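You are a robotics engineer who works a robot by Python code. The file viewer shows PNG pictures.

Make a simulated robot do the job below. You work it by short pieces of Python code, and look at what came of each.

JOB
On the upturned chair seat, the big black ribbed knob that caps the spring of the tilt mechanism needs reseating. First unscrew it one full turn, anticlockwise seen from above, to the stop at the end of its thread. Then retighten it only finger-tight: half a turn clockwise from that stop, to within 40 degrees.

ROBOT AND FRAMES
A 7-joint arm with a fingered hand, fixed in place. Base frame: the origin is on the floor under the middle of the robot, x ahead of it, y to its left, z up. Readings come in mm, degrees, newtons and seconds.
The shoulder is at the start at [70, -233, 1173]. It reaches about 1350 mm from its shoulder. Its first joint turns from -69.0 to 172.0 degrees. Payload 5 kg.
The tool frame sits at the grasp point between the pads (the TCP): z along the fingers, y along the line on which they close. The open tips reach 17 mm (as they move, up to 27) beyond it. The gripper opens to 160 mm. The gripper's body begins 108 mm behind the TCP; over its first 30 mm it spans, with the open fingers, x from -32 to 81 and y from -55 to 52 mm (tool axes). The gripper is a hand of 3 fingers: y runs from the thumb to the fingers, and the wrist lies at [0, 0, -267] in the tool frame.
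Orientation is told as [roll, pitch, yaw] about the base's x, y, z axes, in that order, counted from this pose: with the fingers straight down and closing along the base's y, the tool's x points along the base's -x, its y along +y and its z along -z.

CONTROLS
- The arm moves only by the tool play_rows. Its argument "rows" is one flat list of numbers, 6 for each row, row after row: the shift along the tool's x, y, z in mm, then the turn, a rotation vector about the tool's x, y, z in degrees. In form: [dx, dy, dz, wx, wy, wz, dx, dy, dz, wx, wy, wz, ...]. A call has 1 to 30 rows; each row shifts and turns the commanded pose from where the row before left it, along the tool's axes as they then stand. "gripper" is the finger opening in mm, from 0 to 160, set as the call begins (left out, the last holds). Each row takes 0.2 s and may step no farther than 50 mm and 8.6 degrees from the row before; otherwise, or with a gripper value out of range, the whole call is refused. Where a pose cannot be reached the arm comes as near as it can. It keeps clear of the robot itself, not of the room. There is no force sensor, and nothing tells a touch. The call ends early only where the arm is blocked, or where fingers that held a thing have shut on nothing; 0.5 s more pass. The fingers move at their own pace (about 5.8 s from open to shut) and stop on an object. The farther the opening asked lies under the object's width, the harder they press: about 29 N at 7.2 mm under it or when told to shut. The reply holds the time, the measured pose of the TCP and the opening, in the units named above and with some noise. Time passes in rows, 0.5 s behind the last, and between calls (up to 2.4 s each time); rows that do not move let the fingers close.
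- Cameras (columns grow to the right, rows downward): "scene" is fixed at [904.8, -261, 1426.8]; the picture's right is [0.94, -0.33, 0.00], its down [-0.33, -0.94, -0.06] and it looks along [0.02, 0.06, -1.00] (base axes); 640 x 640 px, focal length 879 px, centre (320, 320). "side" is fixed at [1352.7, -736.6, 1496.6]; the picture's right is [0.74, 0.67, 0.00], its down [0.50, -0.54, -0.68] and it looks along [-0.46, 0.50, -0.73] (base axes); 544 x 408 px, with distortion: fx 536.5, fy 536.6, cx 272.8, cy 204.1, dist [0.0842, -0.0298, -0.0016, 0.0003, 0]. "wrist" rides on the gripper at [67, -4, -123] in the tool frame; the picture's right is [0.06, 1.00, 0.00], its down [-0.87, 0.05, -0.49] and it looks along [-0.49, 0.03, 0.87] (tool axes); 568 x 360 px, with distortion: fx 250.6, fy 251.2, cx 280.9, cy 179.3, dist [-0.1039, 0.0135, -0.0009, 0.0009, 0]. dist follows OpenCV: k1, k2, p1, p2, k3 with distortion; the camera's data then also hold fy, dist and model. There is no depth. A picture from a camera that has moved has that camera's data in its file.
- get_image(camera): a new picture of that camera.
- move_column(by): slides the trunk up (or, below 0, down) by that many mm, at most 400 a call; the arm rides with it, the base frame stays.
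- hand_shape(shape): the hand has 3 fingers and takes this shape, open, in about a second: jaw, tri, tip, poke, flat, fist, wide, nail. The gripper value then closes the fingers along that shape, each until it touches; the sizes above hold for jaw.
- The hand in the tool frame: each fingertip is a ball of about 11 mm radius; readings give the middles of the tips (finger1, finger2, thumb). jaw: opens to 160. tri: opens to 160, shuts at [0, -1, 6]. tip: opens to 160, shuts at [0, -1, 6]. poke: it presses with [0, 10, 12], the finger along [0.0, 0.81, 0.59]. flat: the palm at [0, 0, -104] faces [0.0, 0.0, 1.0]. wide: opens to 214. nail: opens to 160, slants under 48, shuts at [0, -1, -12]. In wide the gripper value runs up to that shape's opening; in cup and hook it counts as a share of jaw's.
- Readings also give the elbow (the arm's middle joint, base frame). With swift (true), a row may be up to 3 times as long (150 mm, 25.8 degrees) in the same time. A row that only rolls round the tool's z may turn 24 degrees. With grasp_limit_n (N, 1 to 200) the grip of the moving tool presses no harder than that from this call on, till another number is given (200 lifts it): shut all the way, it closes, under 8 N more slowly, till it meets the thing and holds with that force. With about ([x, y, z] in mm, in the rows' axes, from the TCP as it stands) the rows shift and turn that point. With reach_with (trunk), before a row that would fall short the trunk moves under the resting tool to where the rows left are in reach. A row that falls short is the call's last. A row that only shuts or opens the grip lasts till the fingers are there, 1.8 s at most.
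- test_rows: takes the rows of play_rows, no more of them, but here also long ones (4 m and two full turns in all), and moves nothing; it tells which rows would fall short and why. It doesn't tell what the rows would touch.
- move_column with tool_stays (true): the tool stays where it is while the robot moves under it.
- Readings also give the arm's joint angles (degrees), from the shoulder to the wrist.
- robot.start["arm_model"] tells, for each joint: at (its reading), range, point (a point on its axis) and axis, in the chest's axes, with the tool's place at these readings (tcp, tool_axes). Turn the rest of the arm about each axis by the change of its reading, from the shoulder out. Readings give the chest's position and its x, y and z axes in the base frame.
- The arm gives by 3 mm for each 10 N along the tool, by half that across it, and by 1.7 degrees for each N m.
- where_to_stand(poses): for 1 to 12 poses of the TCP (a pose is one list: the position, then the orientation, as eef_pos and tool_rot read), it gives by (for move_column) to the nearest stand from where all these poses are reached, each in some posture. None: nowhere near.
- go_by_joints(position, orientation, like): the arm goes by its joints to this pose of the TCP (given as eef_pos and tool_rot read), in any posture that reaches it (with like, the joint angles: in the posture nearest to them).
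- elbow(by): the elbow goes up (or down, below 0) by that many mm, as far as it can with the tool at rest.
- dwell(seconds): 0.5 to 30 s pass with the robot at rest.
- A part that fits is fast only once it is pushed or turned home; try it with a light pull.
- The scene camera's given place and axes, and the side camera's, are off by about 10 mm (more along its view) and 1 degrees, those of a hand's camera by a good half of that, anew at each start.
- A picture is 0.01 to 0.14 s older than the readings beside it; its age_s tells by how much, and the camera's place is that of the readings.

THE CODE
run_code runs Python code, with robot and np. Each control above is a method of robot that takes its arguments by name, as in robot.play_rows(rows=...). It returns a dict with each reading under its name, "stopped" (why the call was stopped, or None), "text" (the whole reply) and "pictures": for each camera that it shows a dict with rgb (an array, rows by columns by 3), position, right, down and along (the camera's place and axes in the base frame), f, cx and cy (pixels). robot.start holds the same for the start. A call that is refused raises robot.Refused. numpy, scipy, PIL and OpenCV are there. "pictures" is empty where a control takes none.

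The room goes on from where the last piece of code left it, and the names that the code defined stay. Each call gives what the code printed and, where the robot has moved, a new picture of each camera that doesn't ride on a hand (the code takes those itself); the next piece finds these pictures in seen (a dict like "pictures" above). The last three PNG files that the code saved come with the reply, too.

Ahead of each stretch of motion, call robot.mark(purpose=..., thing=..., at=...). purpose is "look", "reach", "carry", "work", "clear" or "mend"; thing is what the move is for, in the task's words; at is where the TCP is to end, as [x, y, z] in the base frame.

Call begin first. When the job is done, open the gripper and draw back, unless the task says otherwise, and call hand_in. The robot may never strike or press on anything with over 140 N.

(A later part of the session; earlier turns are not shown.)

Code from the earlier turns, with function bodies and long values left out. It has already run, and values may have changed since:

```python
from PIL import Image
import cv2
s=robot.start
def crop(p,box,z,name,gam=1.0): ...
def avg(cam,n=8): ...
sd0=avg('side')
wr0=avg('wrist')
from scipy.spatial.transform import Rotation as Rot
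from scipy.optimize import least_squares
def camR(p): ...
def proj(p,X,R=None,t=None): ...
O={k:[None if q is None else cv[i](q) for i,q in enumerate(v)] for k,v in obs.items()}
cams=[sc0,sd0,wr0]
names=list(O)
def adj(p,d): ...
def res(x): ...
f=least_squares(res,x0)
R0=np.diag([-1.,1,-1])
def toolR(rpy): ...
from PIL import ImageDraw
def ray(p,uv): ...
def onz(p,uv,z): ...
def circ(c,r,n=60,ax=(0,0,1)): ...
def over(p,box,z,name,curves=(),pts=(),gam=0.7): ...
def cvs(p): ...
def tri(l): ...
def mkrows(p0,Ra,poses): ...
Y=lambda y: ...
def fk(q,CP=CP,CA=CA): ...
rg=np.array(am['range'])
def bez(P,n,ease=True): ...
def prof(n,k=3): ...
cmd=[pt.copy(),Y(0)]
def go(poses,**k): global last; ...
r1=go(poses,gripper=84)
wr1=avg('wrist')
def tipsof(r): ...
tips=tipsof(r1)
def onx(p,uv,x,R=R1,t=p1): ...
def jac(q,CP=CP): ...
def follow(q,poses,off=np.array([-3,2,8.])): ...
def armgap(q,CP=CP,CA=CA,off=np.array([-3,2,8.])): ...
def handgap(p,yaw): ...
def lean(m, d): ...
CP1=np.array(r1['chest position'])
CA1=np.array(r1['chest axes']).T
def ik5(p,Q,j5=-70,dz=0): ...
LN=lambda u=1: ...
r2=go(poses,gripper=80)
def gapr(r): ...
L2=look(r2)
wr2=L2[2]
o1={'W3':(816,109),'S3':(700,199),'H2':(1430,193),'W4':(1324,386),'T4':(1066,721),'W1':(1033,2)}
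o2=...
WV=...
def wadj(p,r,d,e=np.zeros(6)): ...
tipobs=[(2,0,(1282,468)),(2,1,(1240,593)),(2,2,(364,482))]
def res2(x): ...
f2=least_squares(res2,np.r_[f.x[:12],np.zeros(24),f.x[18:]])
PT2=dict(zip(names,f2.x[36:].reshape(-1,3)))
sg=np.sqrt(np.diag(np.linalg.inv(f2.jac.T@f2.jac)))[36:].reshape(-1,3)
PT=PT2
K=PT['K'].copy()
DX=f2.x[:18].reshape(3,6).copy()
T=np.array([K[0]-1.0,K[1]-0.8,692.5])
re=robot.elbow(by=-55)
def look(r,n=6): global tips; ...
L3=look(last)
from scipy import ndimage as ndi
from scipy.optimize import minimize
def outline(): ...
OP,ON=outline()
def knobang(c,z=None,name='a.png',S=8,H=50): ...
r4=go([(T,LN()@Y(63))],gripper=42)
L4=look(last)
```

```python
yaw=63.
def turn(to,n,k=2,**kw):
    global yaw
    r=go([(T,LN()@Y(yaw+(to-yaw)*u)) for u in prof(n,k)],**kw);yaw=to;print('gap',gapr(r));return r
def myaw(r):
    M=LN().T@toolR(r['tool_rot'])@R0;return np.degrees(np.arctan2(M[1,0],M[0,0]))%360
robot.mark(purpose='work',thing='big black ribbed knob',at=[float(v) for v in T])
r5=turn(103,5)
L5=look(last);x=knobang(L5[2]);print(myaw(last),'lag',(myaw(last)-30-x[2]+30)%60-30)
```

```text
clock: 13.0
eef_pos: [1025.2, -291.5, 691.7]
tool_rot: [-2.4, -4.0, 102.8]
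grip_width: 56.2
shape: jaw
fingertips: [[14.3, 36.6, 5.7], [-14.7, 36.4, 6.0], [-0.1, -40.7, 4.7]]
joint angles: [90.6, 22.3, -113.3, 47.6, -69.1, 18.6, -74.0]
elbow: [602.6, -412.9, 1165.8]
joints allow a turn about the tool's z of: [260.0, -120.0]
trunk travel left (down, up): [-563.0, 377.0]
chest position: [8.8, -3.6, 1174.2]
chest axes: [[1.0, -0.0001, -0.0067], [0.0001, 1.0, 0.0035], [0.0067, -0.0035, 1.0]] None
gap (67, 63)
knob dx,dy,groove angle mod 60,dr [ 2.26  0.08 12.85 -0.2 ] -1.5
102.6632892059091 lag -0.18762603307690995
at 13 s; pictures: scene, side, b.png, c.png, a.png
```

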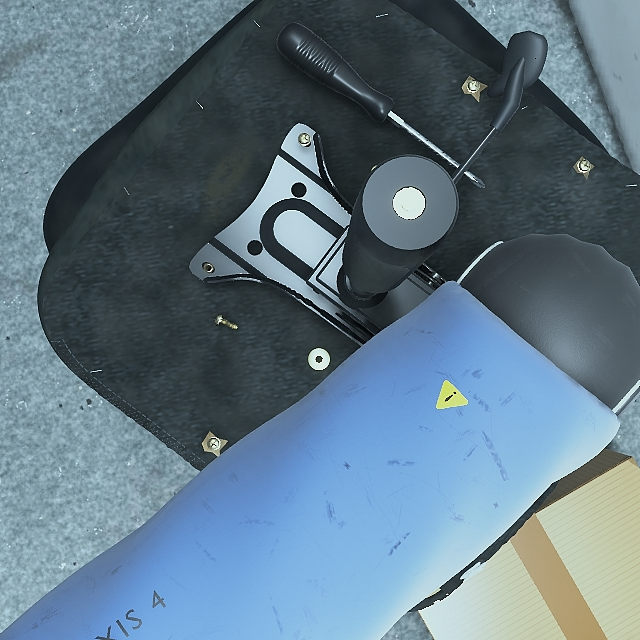

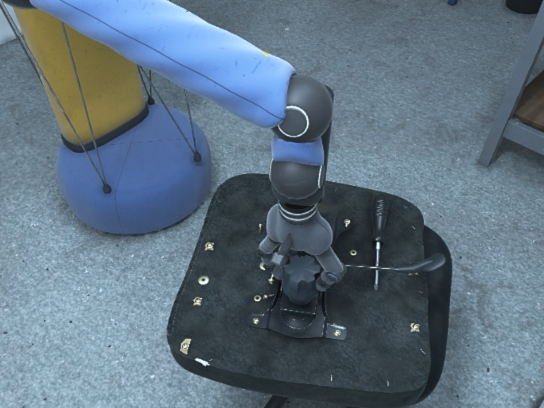

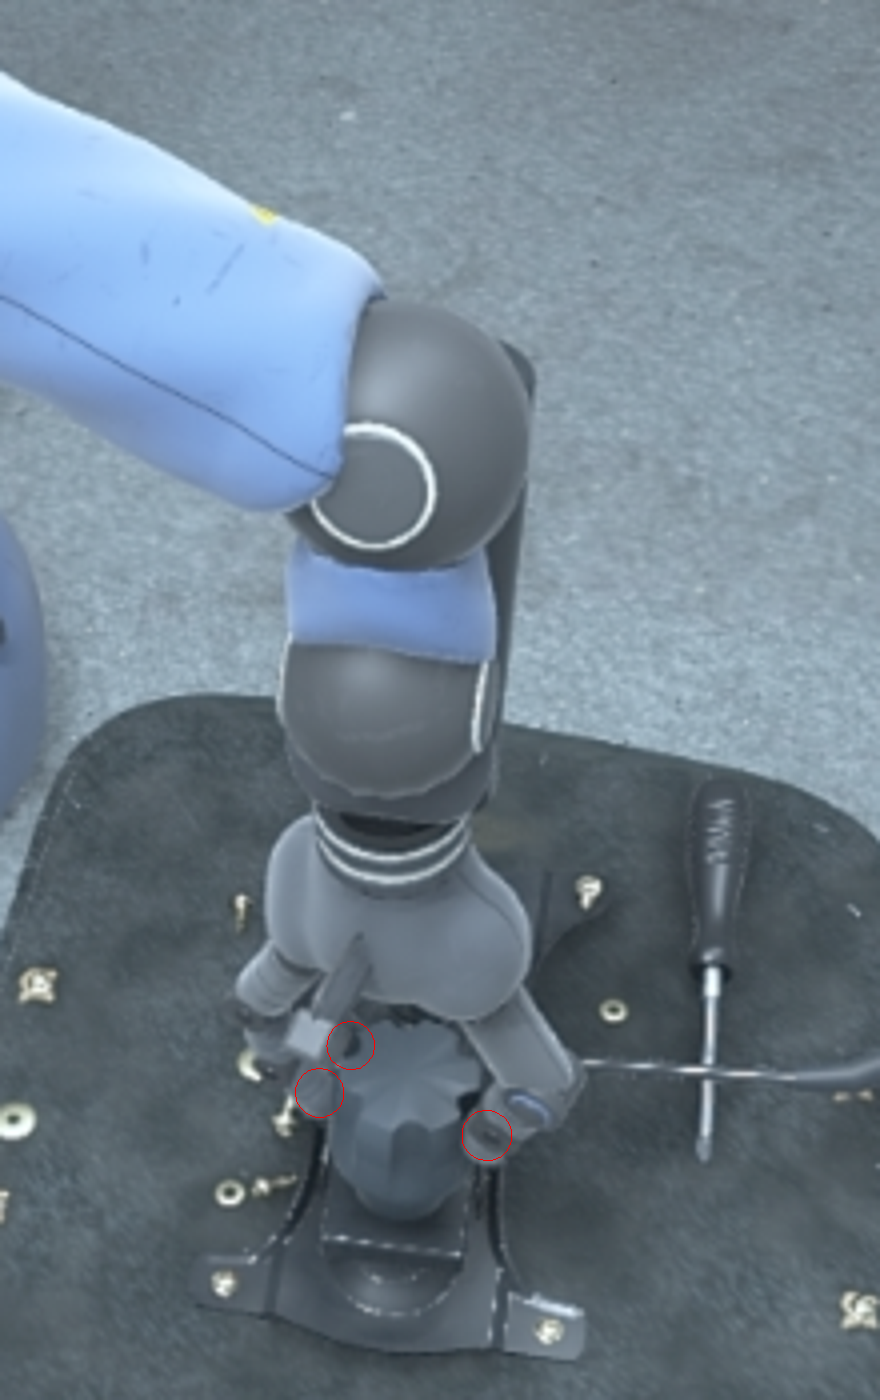

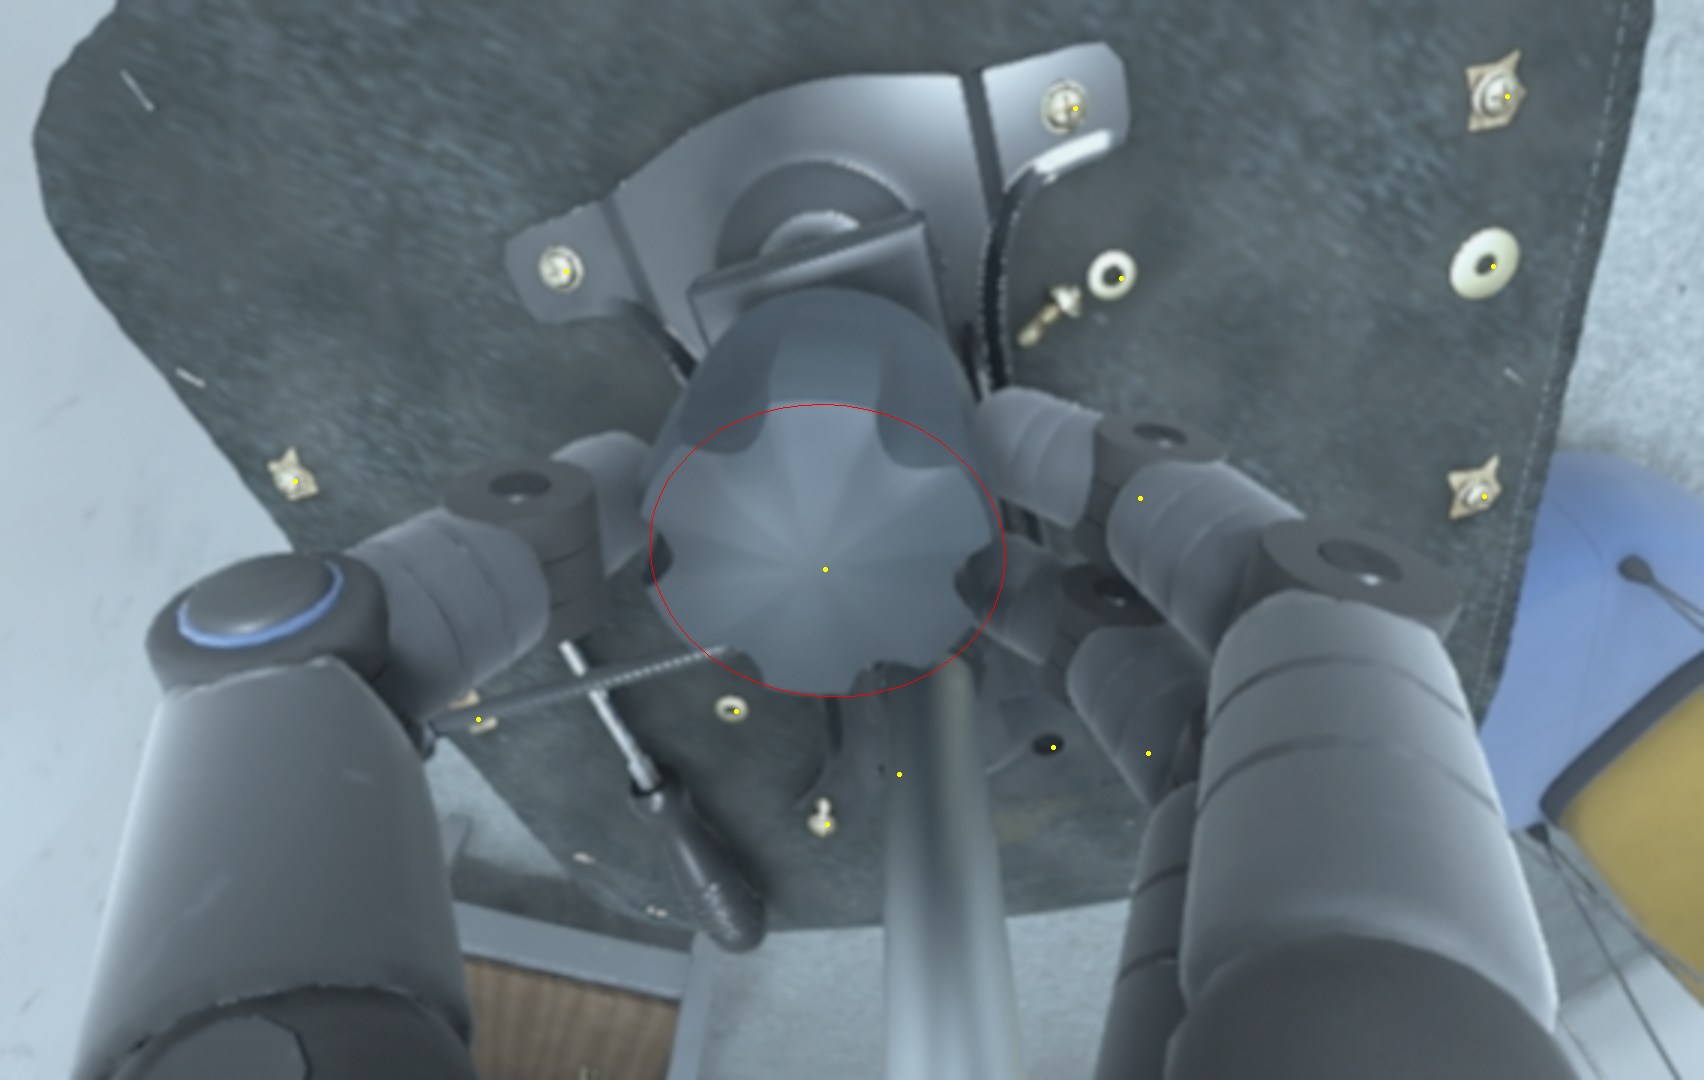

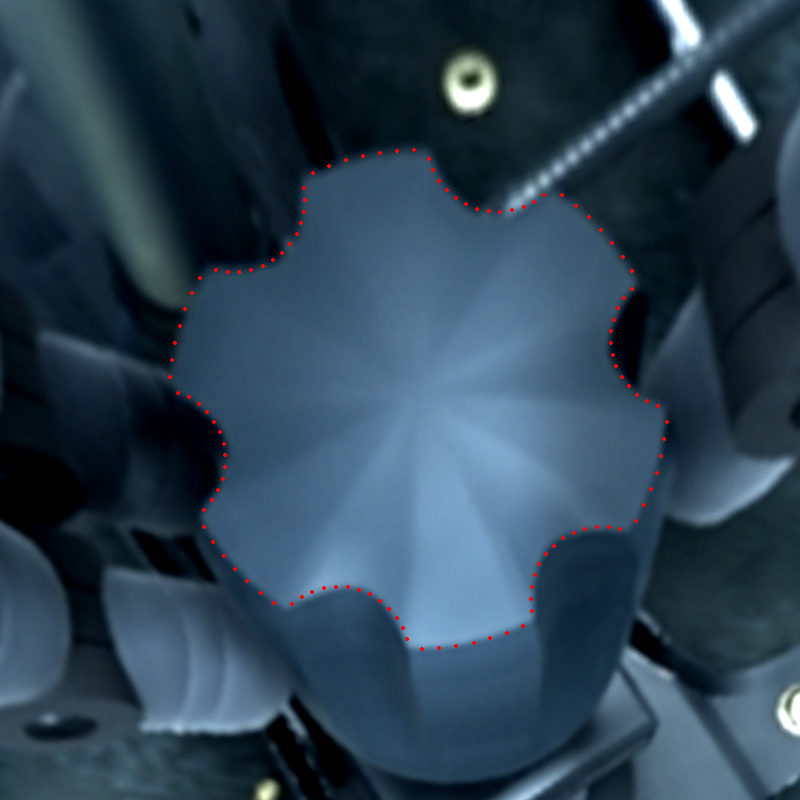

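```python
off5=fk(r5['joint angles'])[1]-T
print(follow(r4['joint angles'],[(T,LN()@Y(y)) for y in range(68,104,5)],off5)[-1],r5['joint angles'])
for m,d in[(5,238),(7,250),(8,255),(8,265),(9,255)]:
    Q=follow(r5['joint angles'],[(T,lean(5+(m-5)*u,238+(d-238)*u)@Y(103+80*u)) for u in np.linspace(0.1,1,10)],off5)
    print(m,d,Q[-1],[armgap(q,CP1,CA1) for q in Q[1::2]])
```

```text
[  90.82   23.05 -113.32   49.22  -68.1    17.8   -73.32] [90.6, 22.3, -113.3, 47.6, -69.1, 18.6, -74.0]
5 238 [  97.41   20.6  -132.34   54.23  -54.39   29.5  -141.74] [(64, 61), (60, 58), (57, 55), (54, 53), (52, 51)]
7 250 [  97.08   21.41 -131.72   53.86  -53.46   31.14 -142.24] [(66, 63), (64, 62), (63, 62), (62, 61), (62, 62)]
8 255 [  96.87   21.63 -131.54   53.36  -53.15   32.3  -142.6 ] [(67, 64), (66, 64), (66, 65), (66, 65), (67, 66)]
8 265 [  96.53   20.55 -132.36   51.22  -54.01   34.81 -143.5 ] [(67, 64), (66, 65), (66, 65), (65, 65), (65, 65)]
9 255 [  96.79   22.25 -131.08   53.72  -52.52   32.4  -142.58] [(67, 65), (68, 66), (69, 68), (70, 69), (72, 72)]
at 13 s; pictures: none, as the robot has not moved
```

```python
def LY(y):
    u=np.clip((y-103)/80,0,1.2);return lean(5+2.5*u,238+14*u)
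def turn(to,n=None,k=2,**kw):
    global yaw
    n=n or int(np.ceil(abs(to-yaw)/8.4))+1
    r=go([(T,LY(y)@Y(y)) for y in yaw+(to-yaw)*prof(n,k)],**kw);yaw=to;print('gap',gapr(r));return r
def myaw(r):
    M=LY(yaw).T@toolR(r['tool_rot'])@R0;return np.degrees(np.arctan2(M[1,0],M[0,0]))%360
def check():
    L=look(last);x=knobang(L[2]);print('yaw',myaw(last),'lag',(myaw(last)-30-x[2]+30)%60-30);return L,x
robot.mark(purpose='work',thing='big black ribbed knob',at=[float(v) for v in T])
r6=turn(183);L6,x6=check()
```

```text
clock: 15.5
eef_pos: [1025.2, -291.6, 691.3]
tool_rot: [-5.4, 2.4, -177.3]
grip_width: 56.8
shape: jaw
fingertips: [[15.4, 36.5, 4.6], [-16.0, 35.9, 5.0], [0.8, -41.8, 4.3]]
joint angles: [96.9, 21.3, -130.7, 53.8, -55.1, 29.7, -142.8]
elbow: [601.9, -410.7, 1215.9]
joints allow a turn about the tool's z of: [340.0, -40.0]
trunk travel left (down, up): [-563.0, 377.0]
chest position: [8.1, -3.1, 1173.3]
chest axes: [[1.0, 0.0, -0.0066], [0.0, 1.0, 0.0031], [0.0066, -0.0031, 1.0]] None
gap (58, 56)
knob dx,dy,groove angle mod 60,dr [-1.35  1.95 33.31  0.42] -1.28
yaw 182.83101912388977 lag -0.4826805749171399
at 15 s; pictures: scene, side, b.png, c.png, a.png
```

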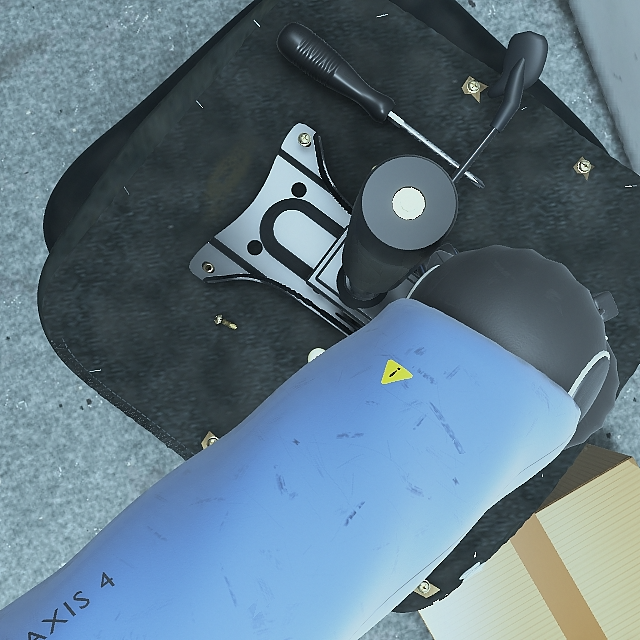

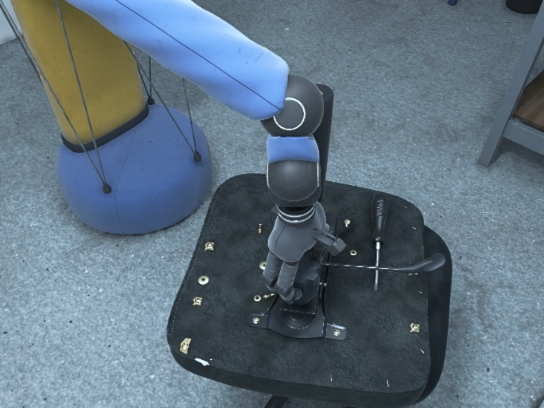

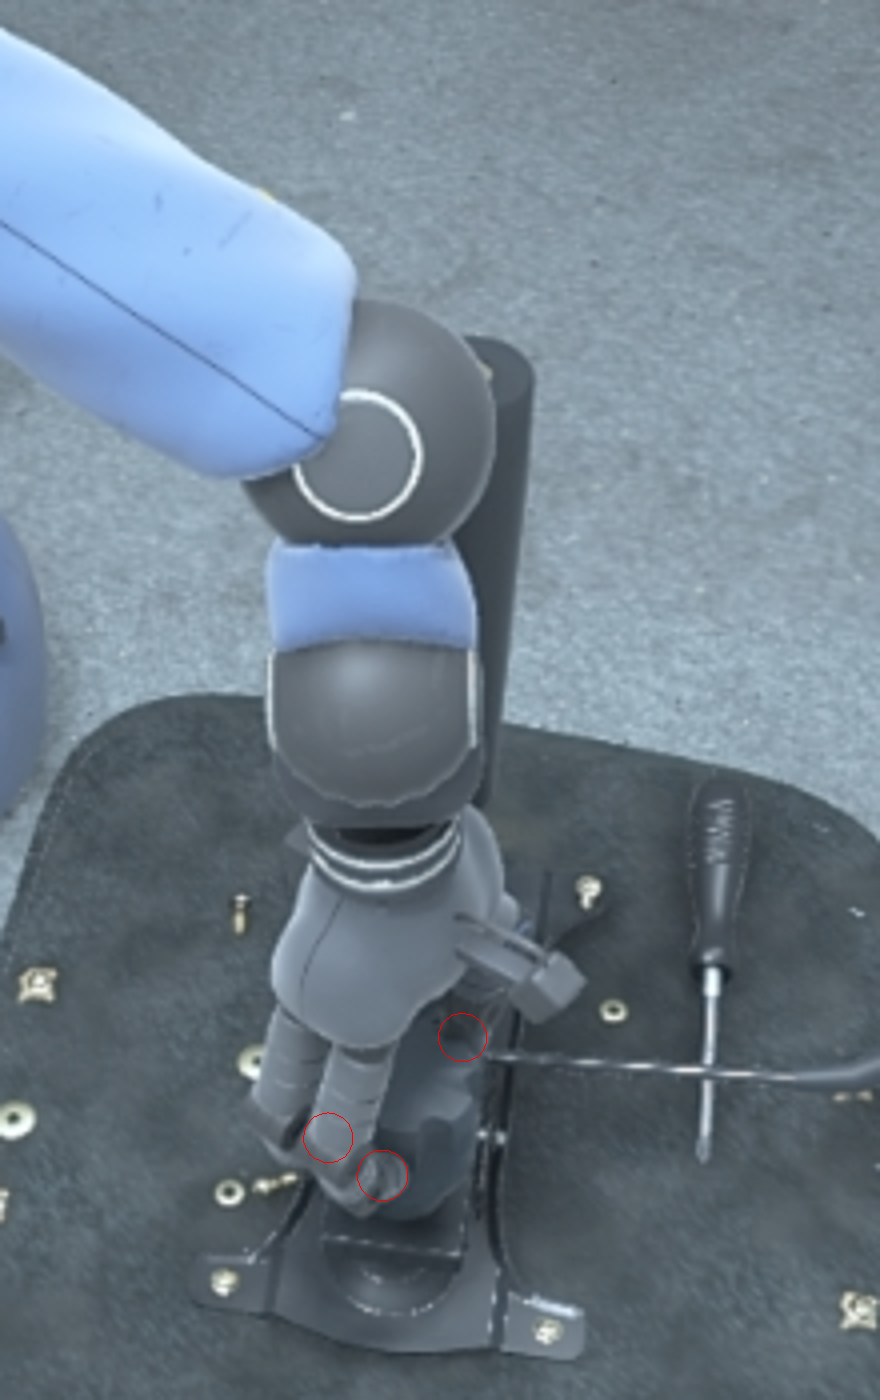

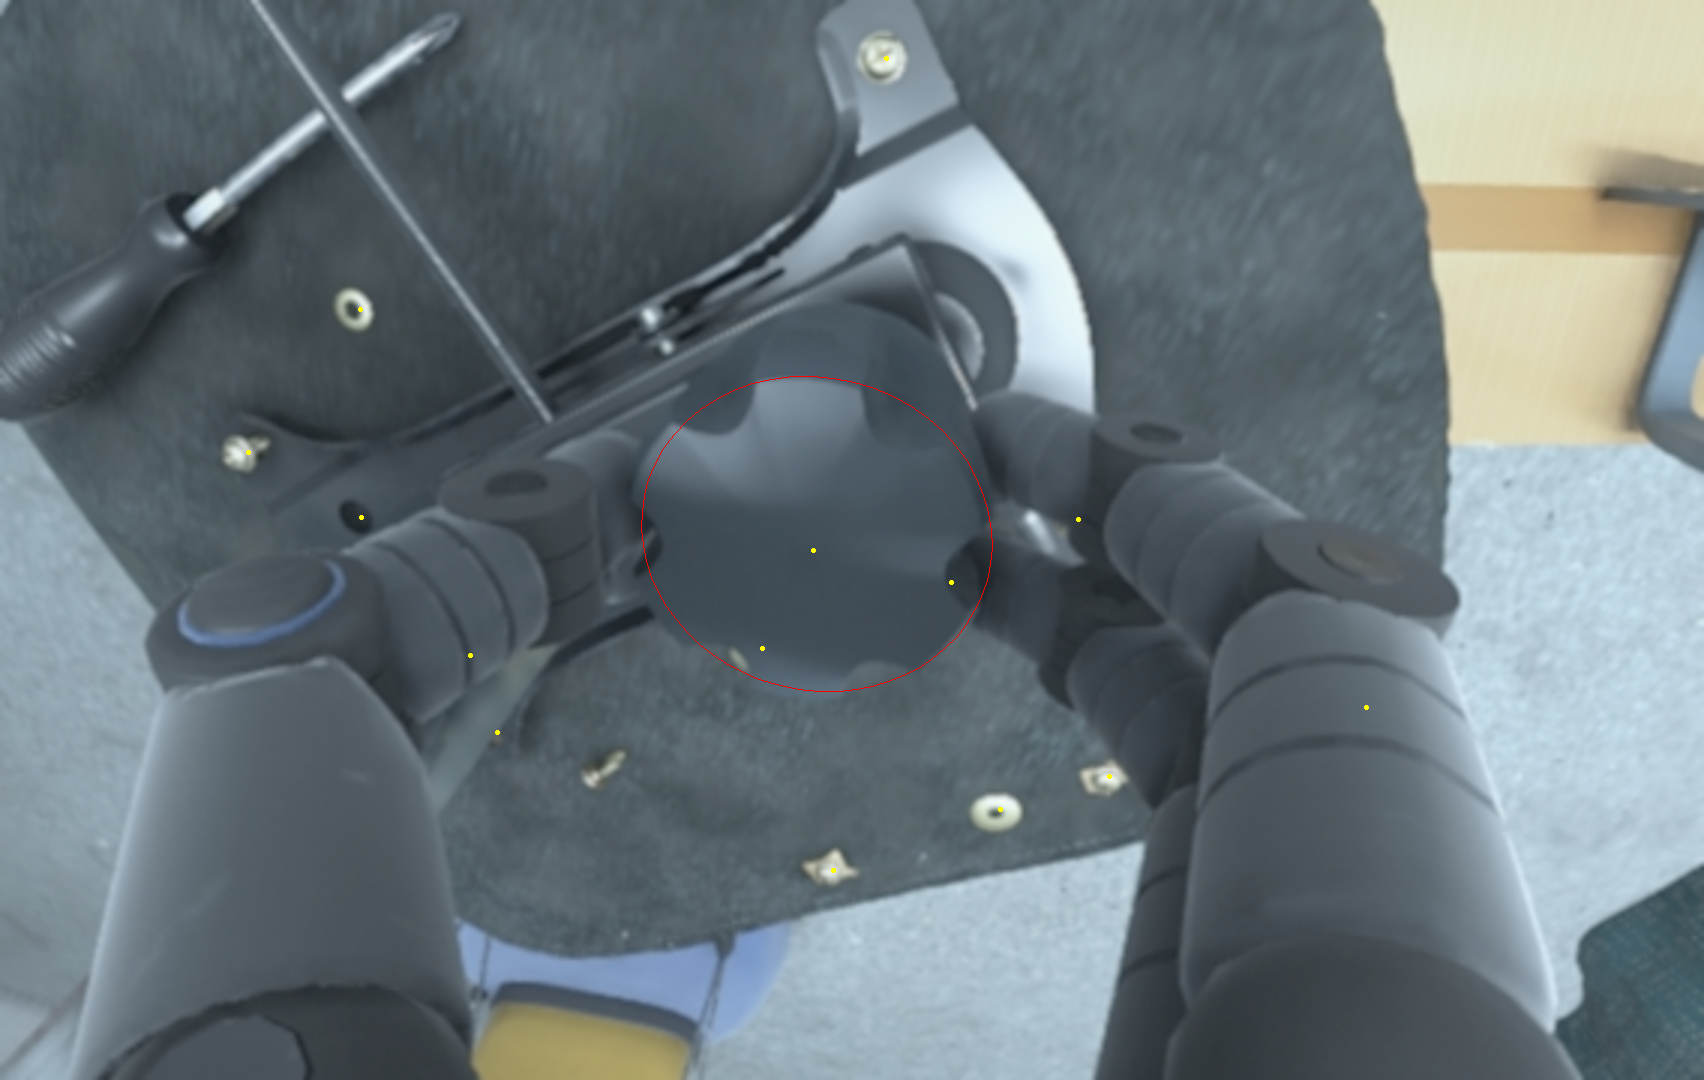

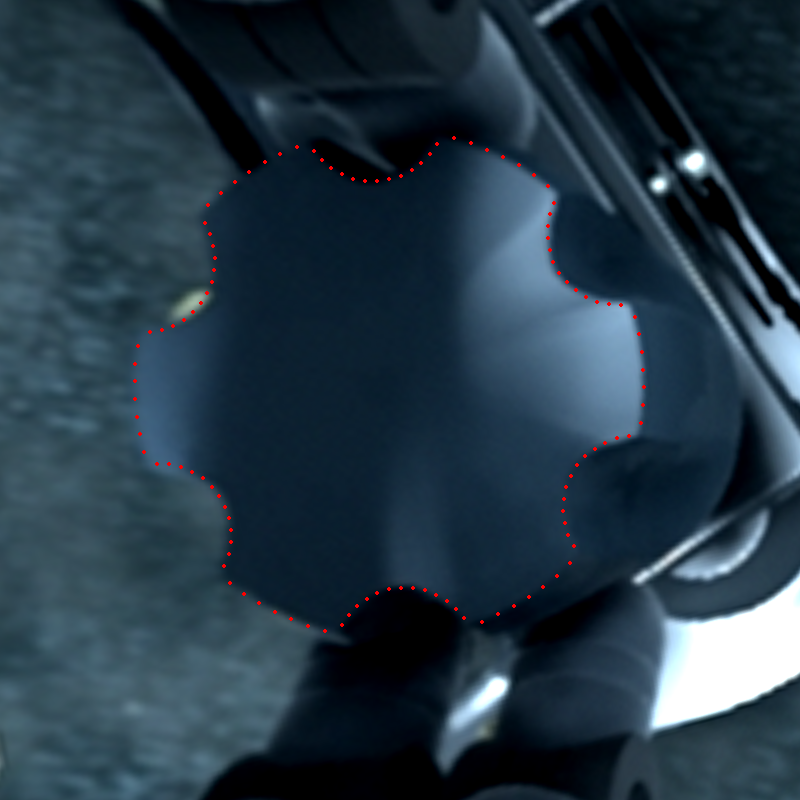

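```python
def grip(w,**kw): return go([(cmd[0],cmd[1])],gripper=w,**kw)
AT=lambda:[float(v) for v in T]
robot.mark(purpose='clear',thing='big black ribbed knob',at=AT())
grip(80)
assert last['grip_width']>76
T=T+[0.4,0.6,0.5]
robot.mark(purpose='reach',thing='big black ribbed knob',at=AT())
r7=turn(63);L7,x7=check()
```

```text
clock: 16.7
eef_pos: [1025.5, -291.7, 693.4]
tool_rot: [-7.1, 2.9, -177.1]
grip_width: 80.1
shape: jaw
fingertips: [[14.9, 49.8, 6.8], [-15.4, 50.3, 5.6], [-0.3, -52.1, 5.2]]
joint angles: [96.8, 22.3, -130.0, 54.3, -54.2, 30.0, -143.1]
elbow: [600.0, -419.0, 1208.7]
joints allow a turn about the tool's z of: [340.0, -40.0]
trunk travel left (down, up): [-563.0, 377.0]
chest position: [6.1, -3.5, 1172.6]
chest axes: [[1.0, 0.0, -0.0059], [0.0, 1.0, 0.0037], [0.0059, -0.0037, 1.0]] None
clock: 21.1
eef_pos: [1026.2, -289.8, 692.9]
tool_rot: [-0.4, -5.0, 62.9]
grip_width: 79.6
shape: jaw
fingertips: [[14.8, 49.8, 7.1], [-15.4, 50.3, 5.6], [0.3, -52.5, 5.6]]
joint angles: [88.9, 23.7, -105.5, 48.1, -73.0, 12.1, -36.5]
elbow: [597.2, -423.6, 1141.9]
joints allow a turn about the tool's z of: [220.0, -160.0]
trunk travel left (down, up): [-563.0, 377.0]
chest position: [6.5, -3.4, 1162.9]
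chest axes: [[1.0, 0.0, -0.006], [0.0, 1.0, 0.0036], [0.006, -0.0036, 1.0]] None
gap (72, 66)
knob dx,dy,groove angle mod 60,dr [ 1.33  1.22 33.62  0.18] -1.49
yaw 62.88130893659767 lag -0.7344197219430484
at 21 s; pictures: scene, side, b.png, c.png, a.png
```

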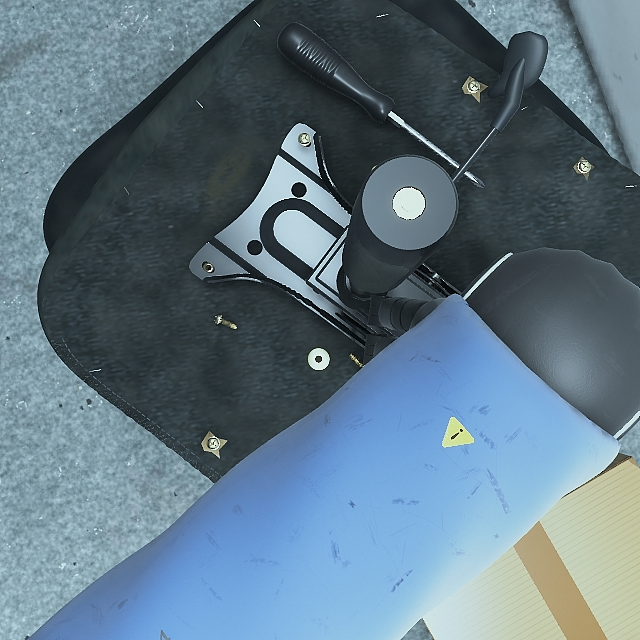

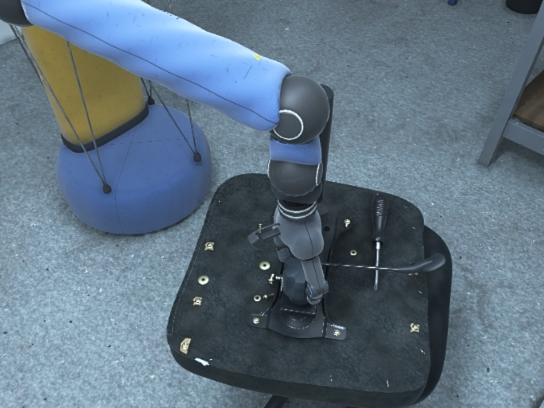

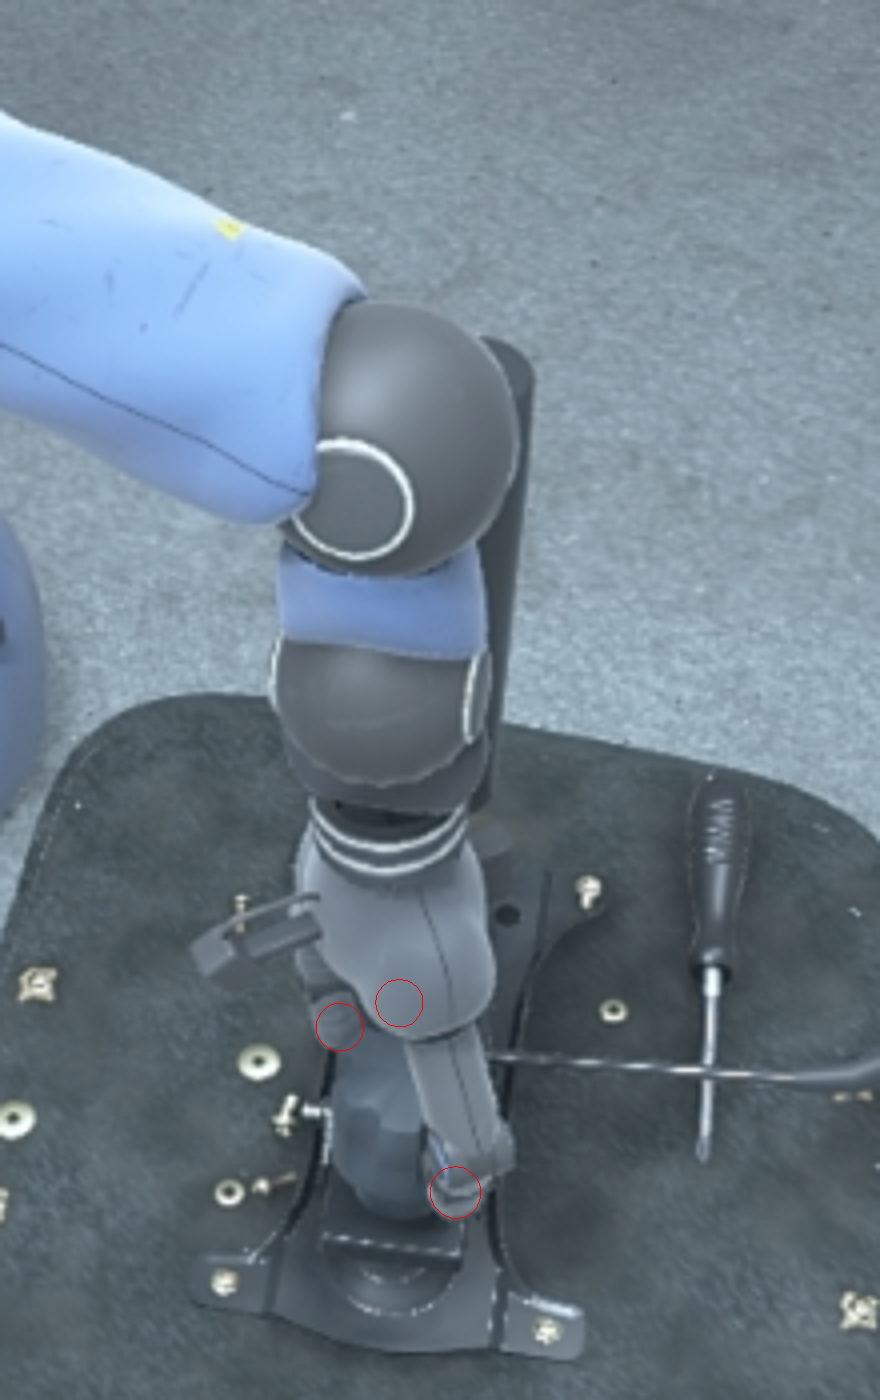

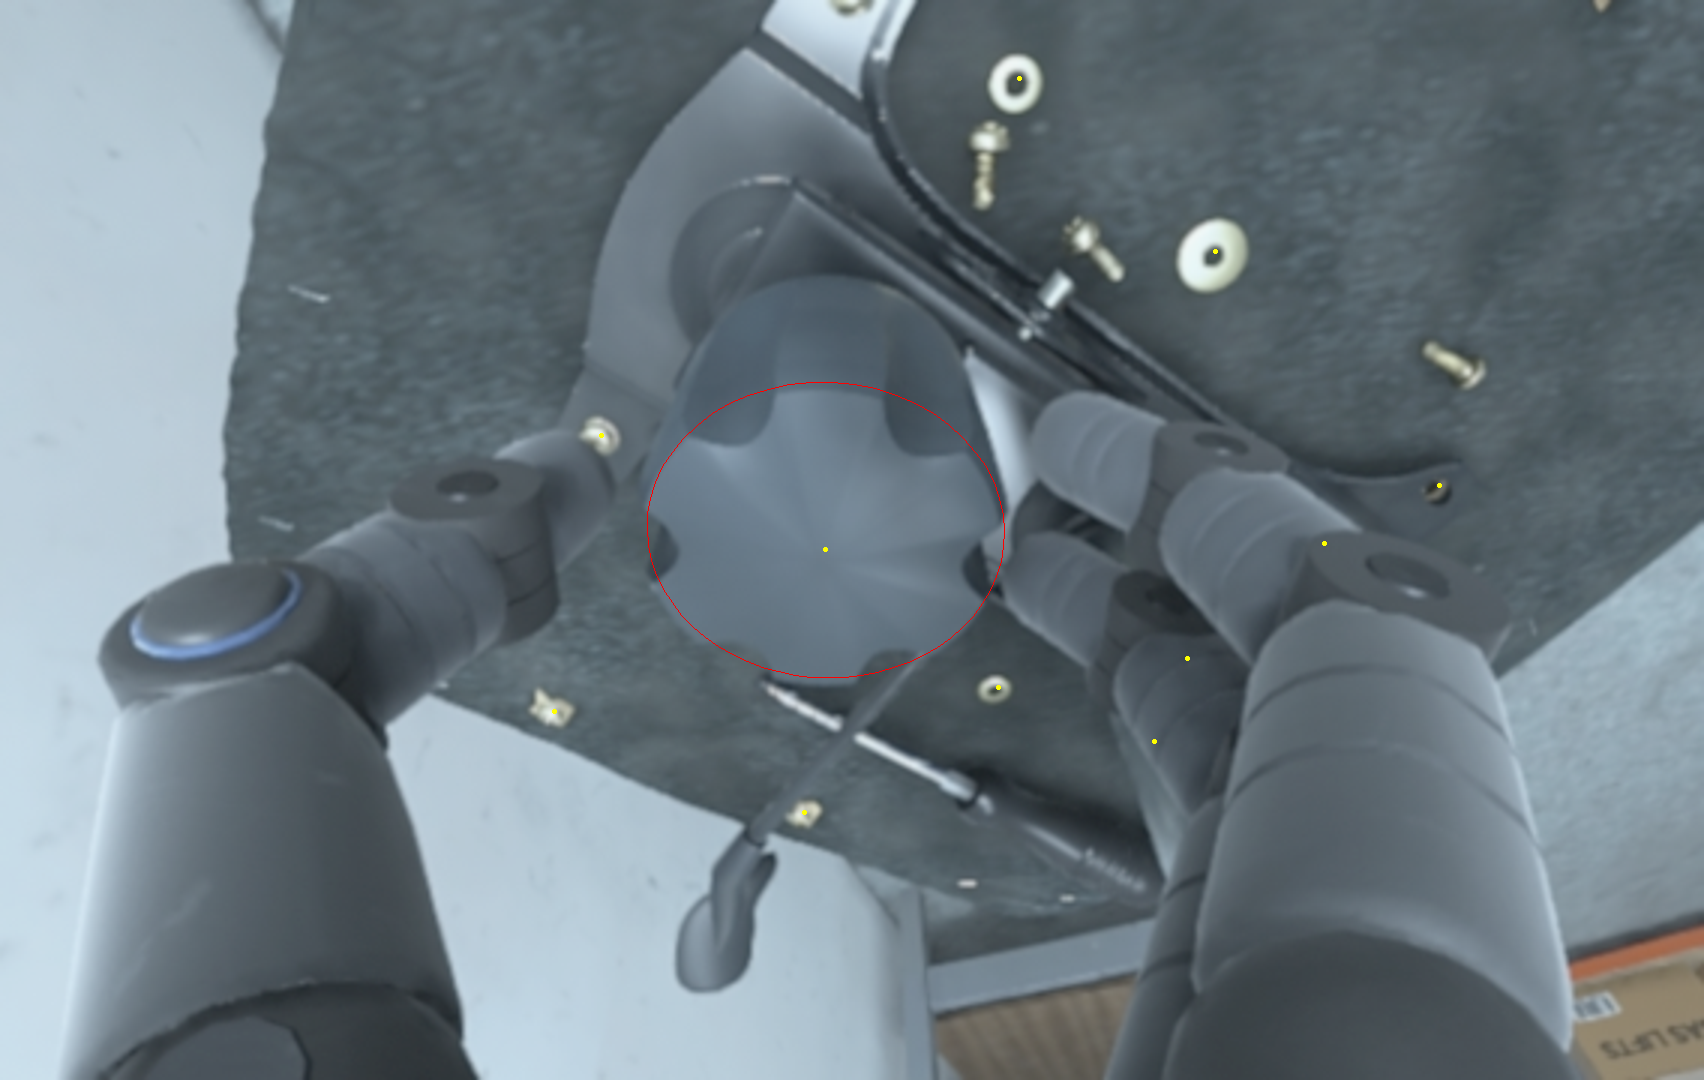

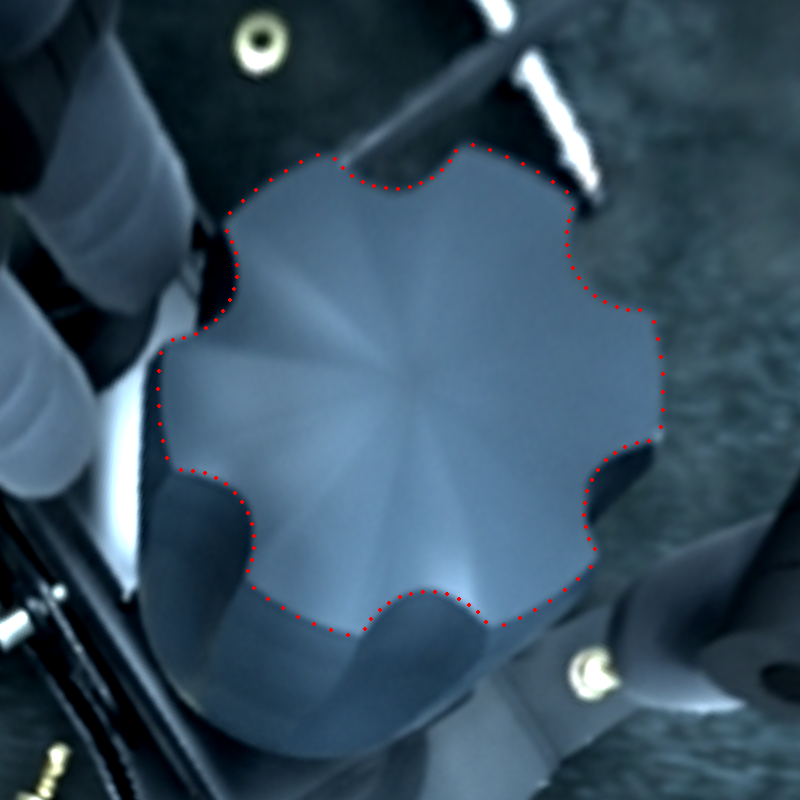

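```python
robot.mark(purpose='work',thing='big black ribbed knob',at=AT())
grip(44,grasp_limit_n=18)
assert last['grip_width']<61
r8=turn(186);L8,x8=check()
```

```text
clock: 22.7
eef_pos: [1026.5, -289.9, 692.7]
tool_rot: [-0.3, -5.0, 63.0]
grip_width: 56.8
shape: jaw
fingertips: [[15.5, 39.2, 6.1], [-15.4, 38.2, 6.1], [0.0, -40.7, 4.9]]
joint angles: [88.9, 23.7, -105.5, 48.0, -73.0, 12.2, -36.7]
elbow: [598.3, -427.9, 1145.8]
joints allow a turn about the tool's z of: [220.0, -160.0]
trunk travel left (down, up): [-553.0, 387.0]
chest position: [6.9, -3.6, 1162.9]
chest axes: [[1.0, 0.0, -0.0063], [0.0, 1.0, 0.0037], [0.0063, -0.0037, 1.0]] None
clock: 26.3
eef_pos: [1023.8, -290.9, 692.6]
tool_rot: [-6.0, 2.5, -174.2]
grip_width: 56.8
shape: jaw
fingertips: [[14.6, 38.1, 6.0], [-15.1, 36.5, 5.1], [0.8, -41.7, 5.3]]
joint angles: [97.7, 21.4, -131.1, 54.0, -55.2, 30.8, -145.7]
elbow: [604.2, -408.7, 1210.6]
joints allow a turn about the tool's z of: [340.0, -40.0]
trunk travel left (down, up): [-553.0, 387.0]
chest position: [6.1, -3.3, 1162.9]
chest axes: [[1.0, 0.0001, -0.0056], [-0.0001, 1.0, 0.0034], [0.0056, -0.0034, 1.0]] None
gap (59, 58)
knob dx,dy,groove angle mod 60,dr [ 1.27  2.97 33.73  0.2 ] -1.42
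yaw 185.9211708022138 lag 2.1929943258526805
at 26 s; pictures: scene, side, b.png, c.png, a.png
```

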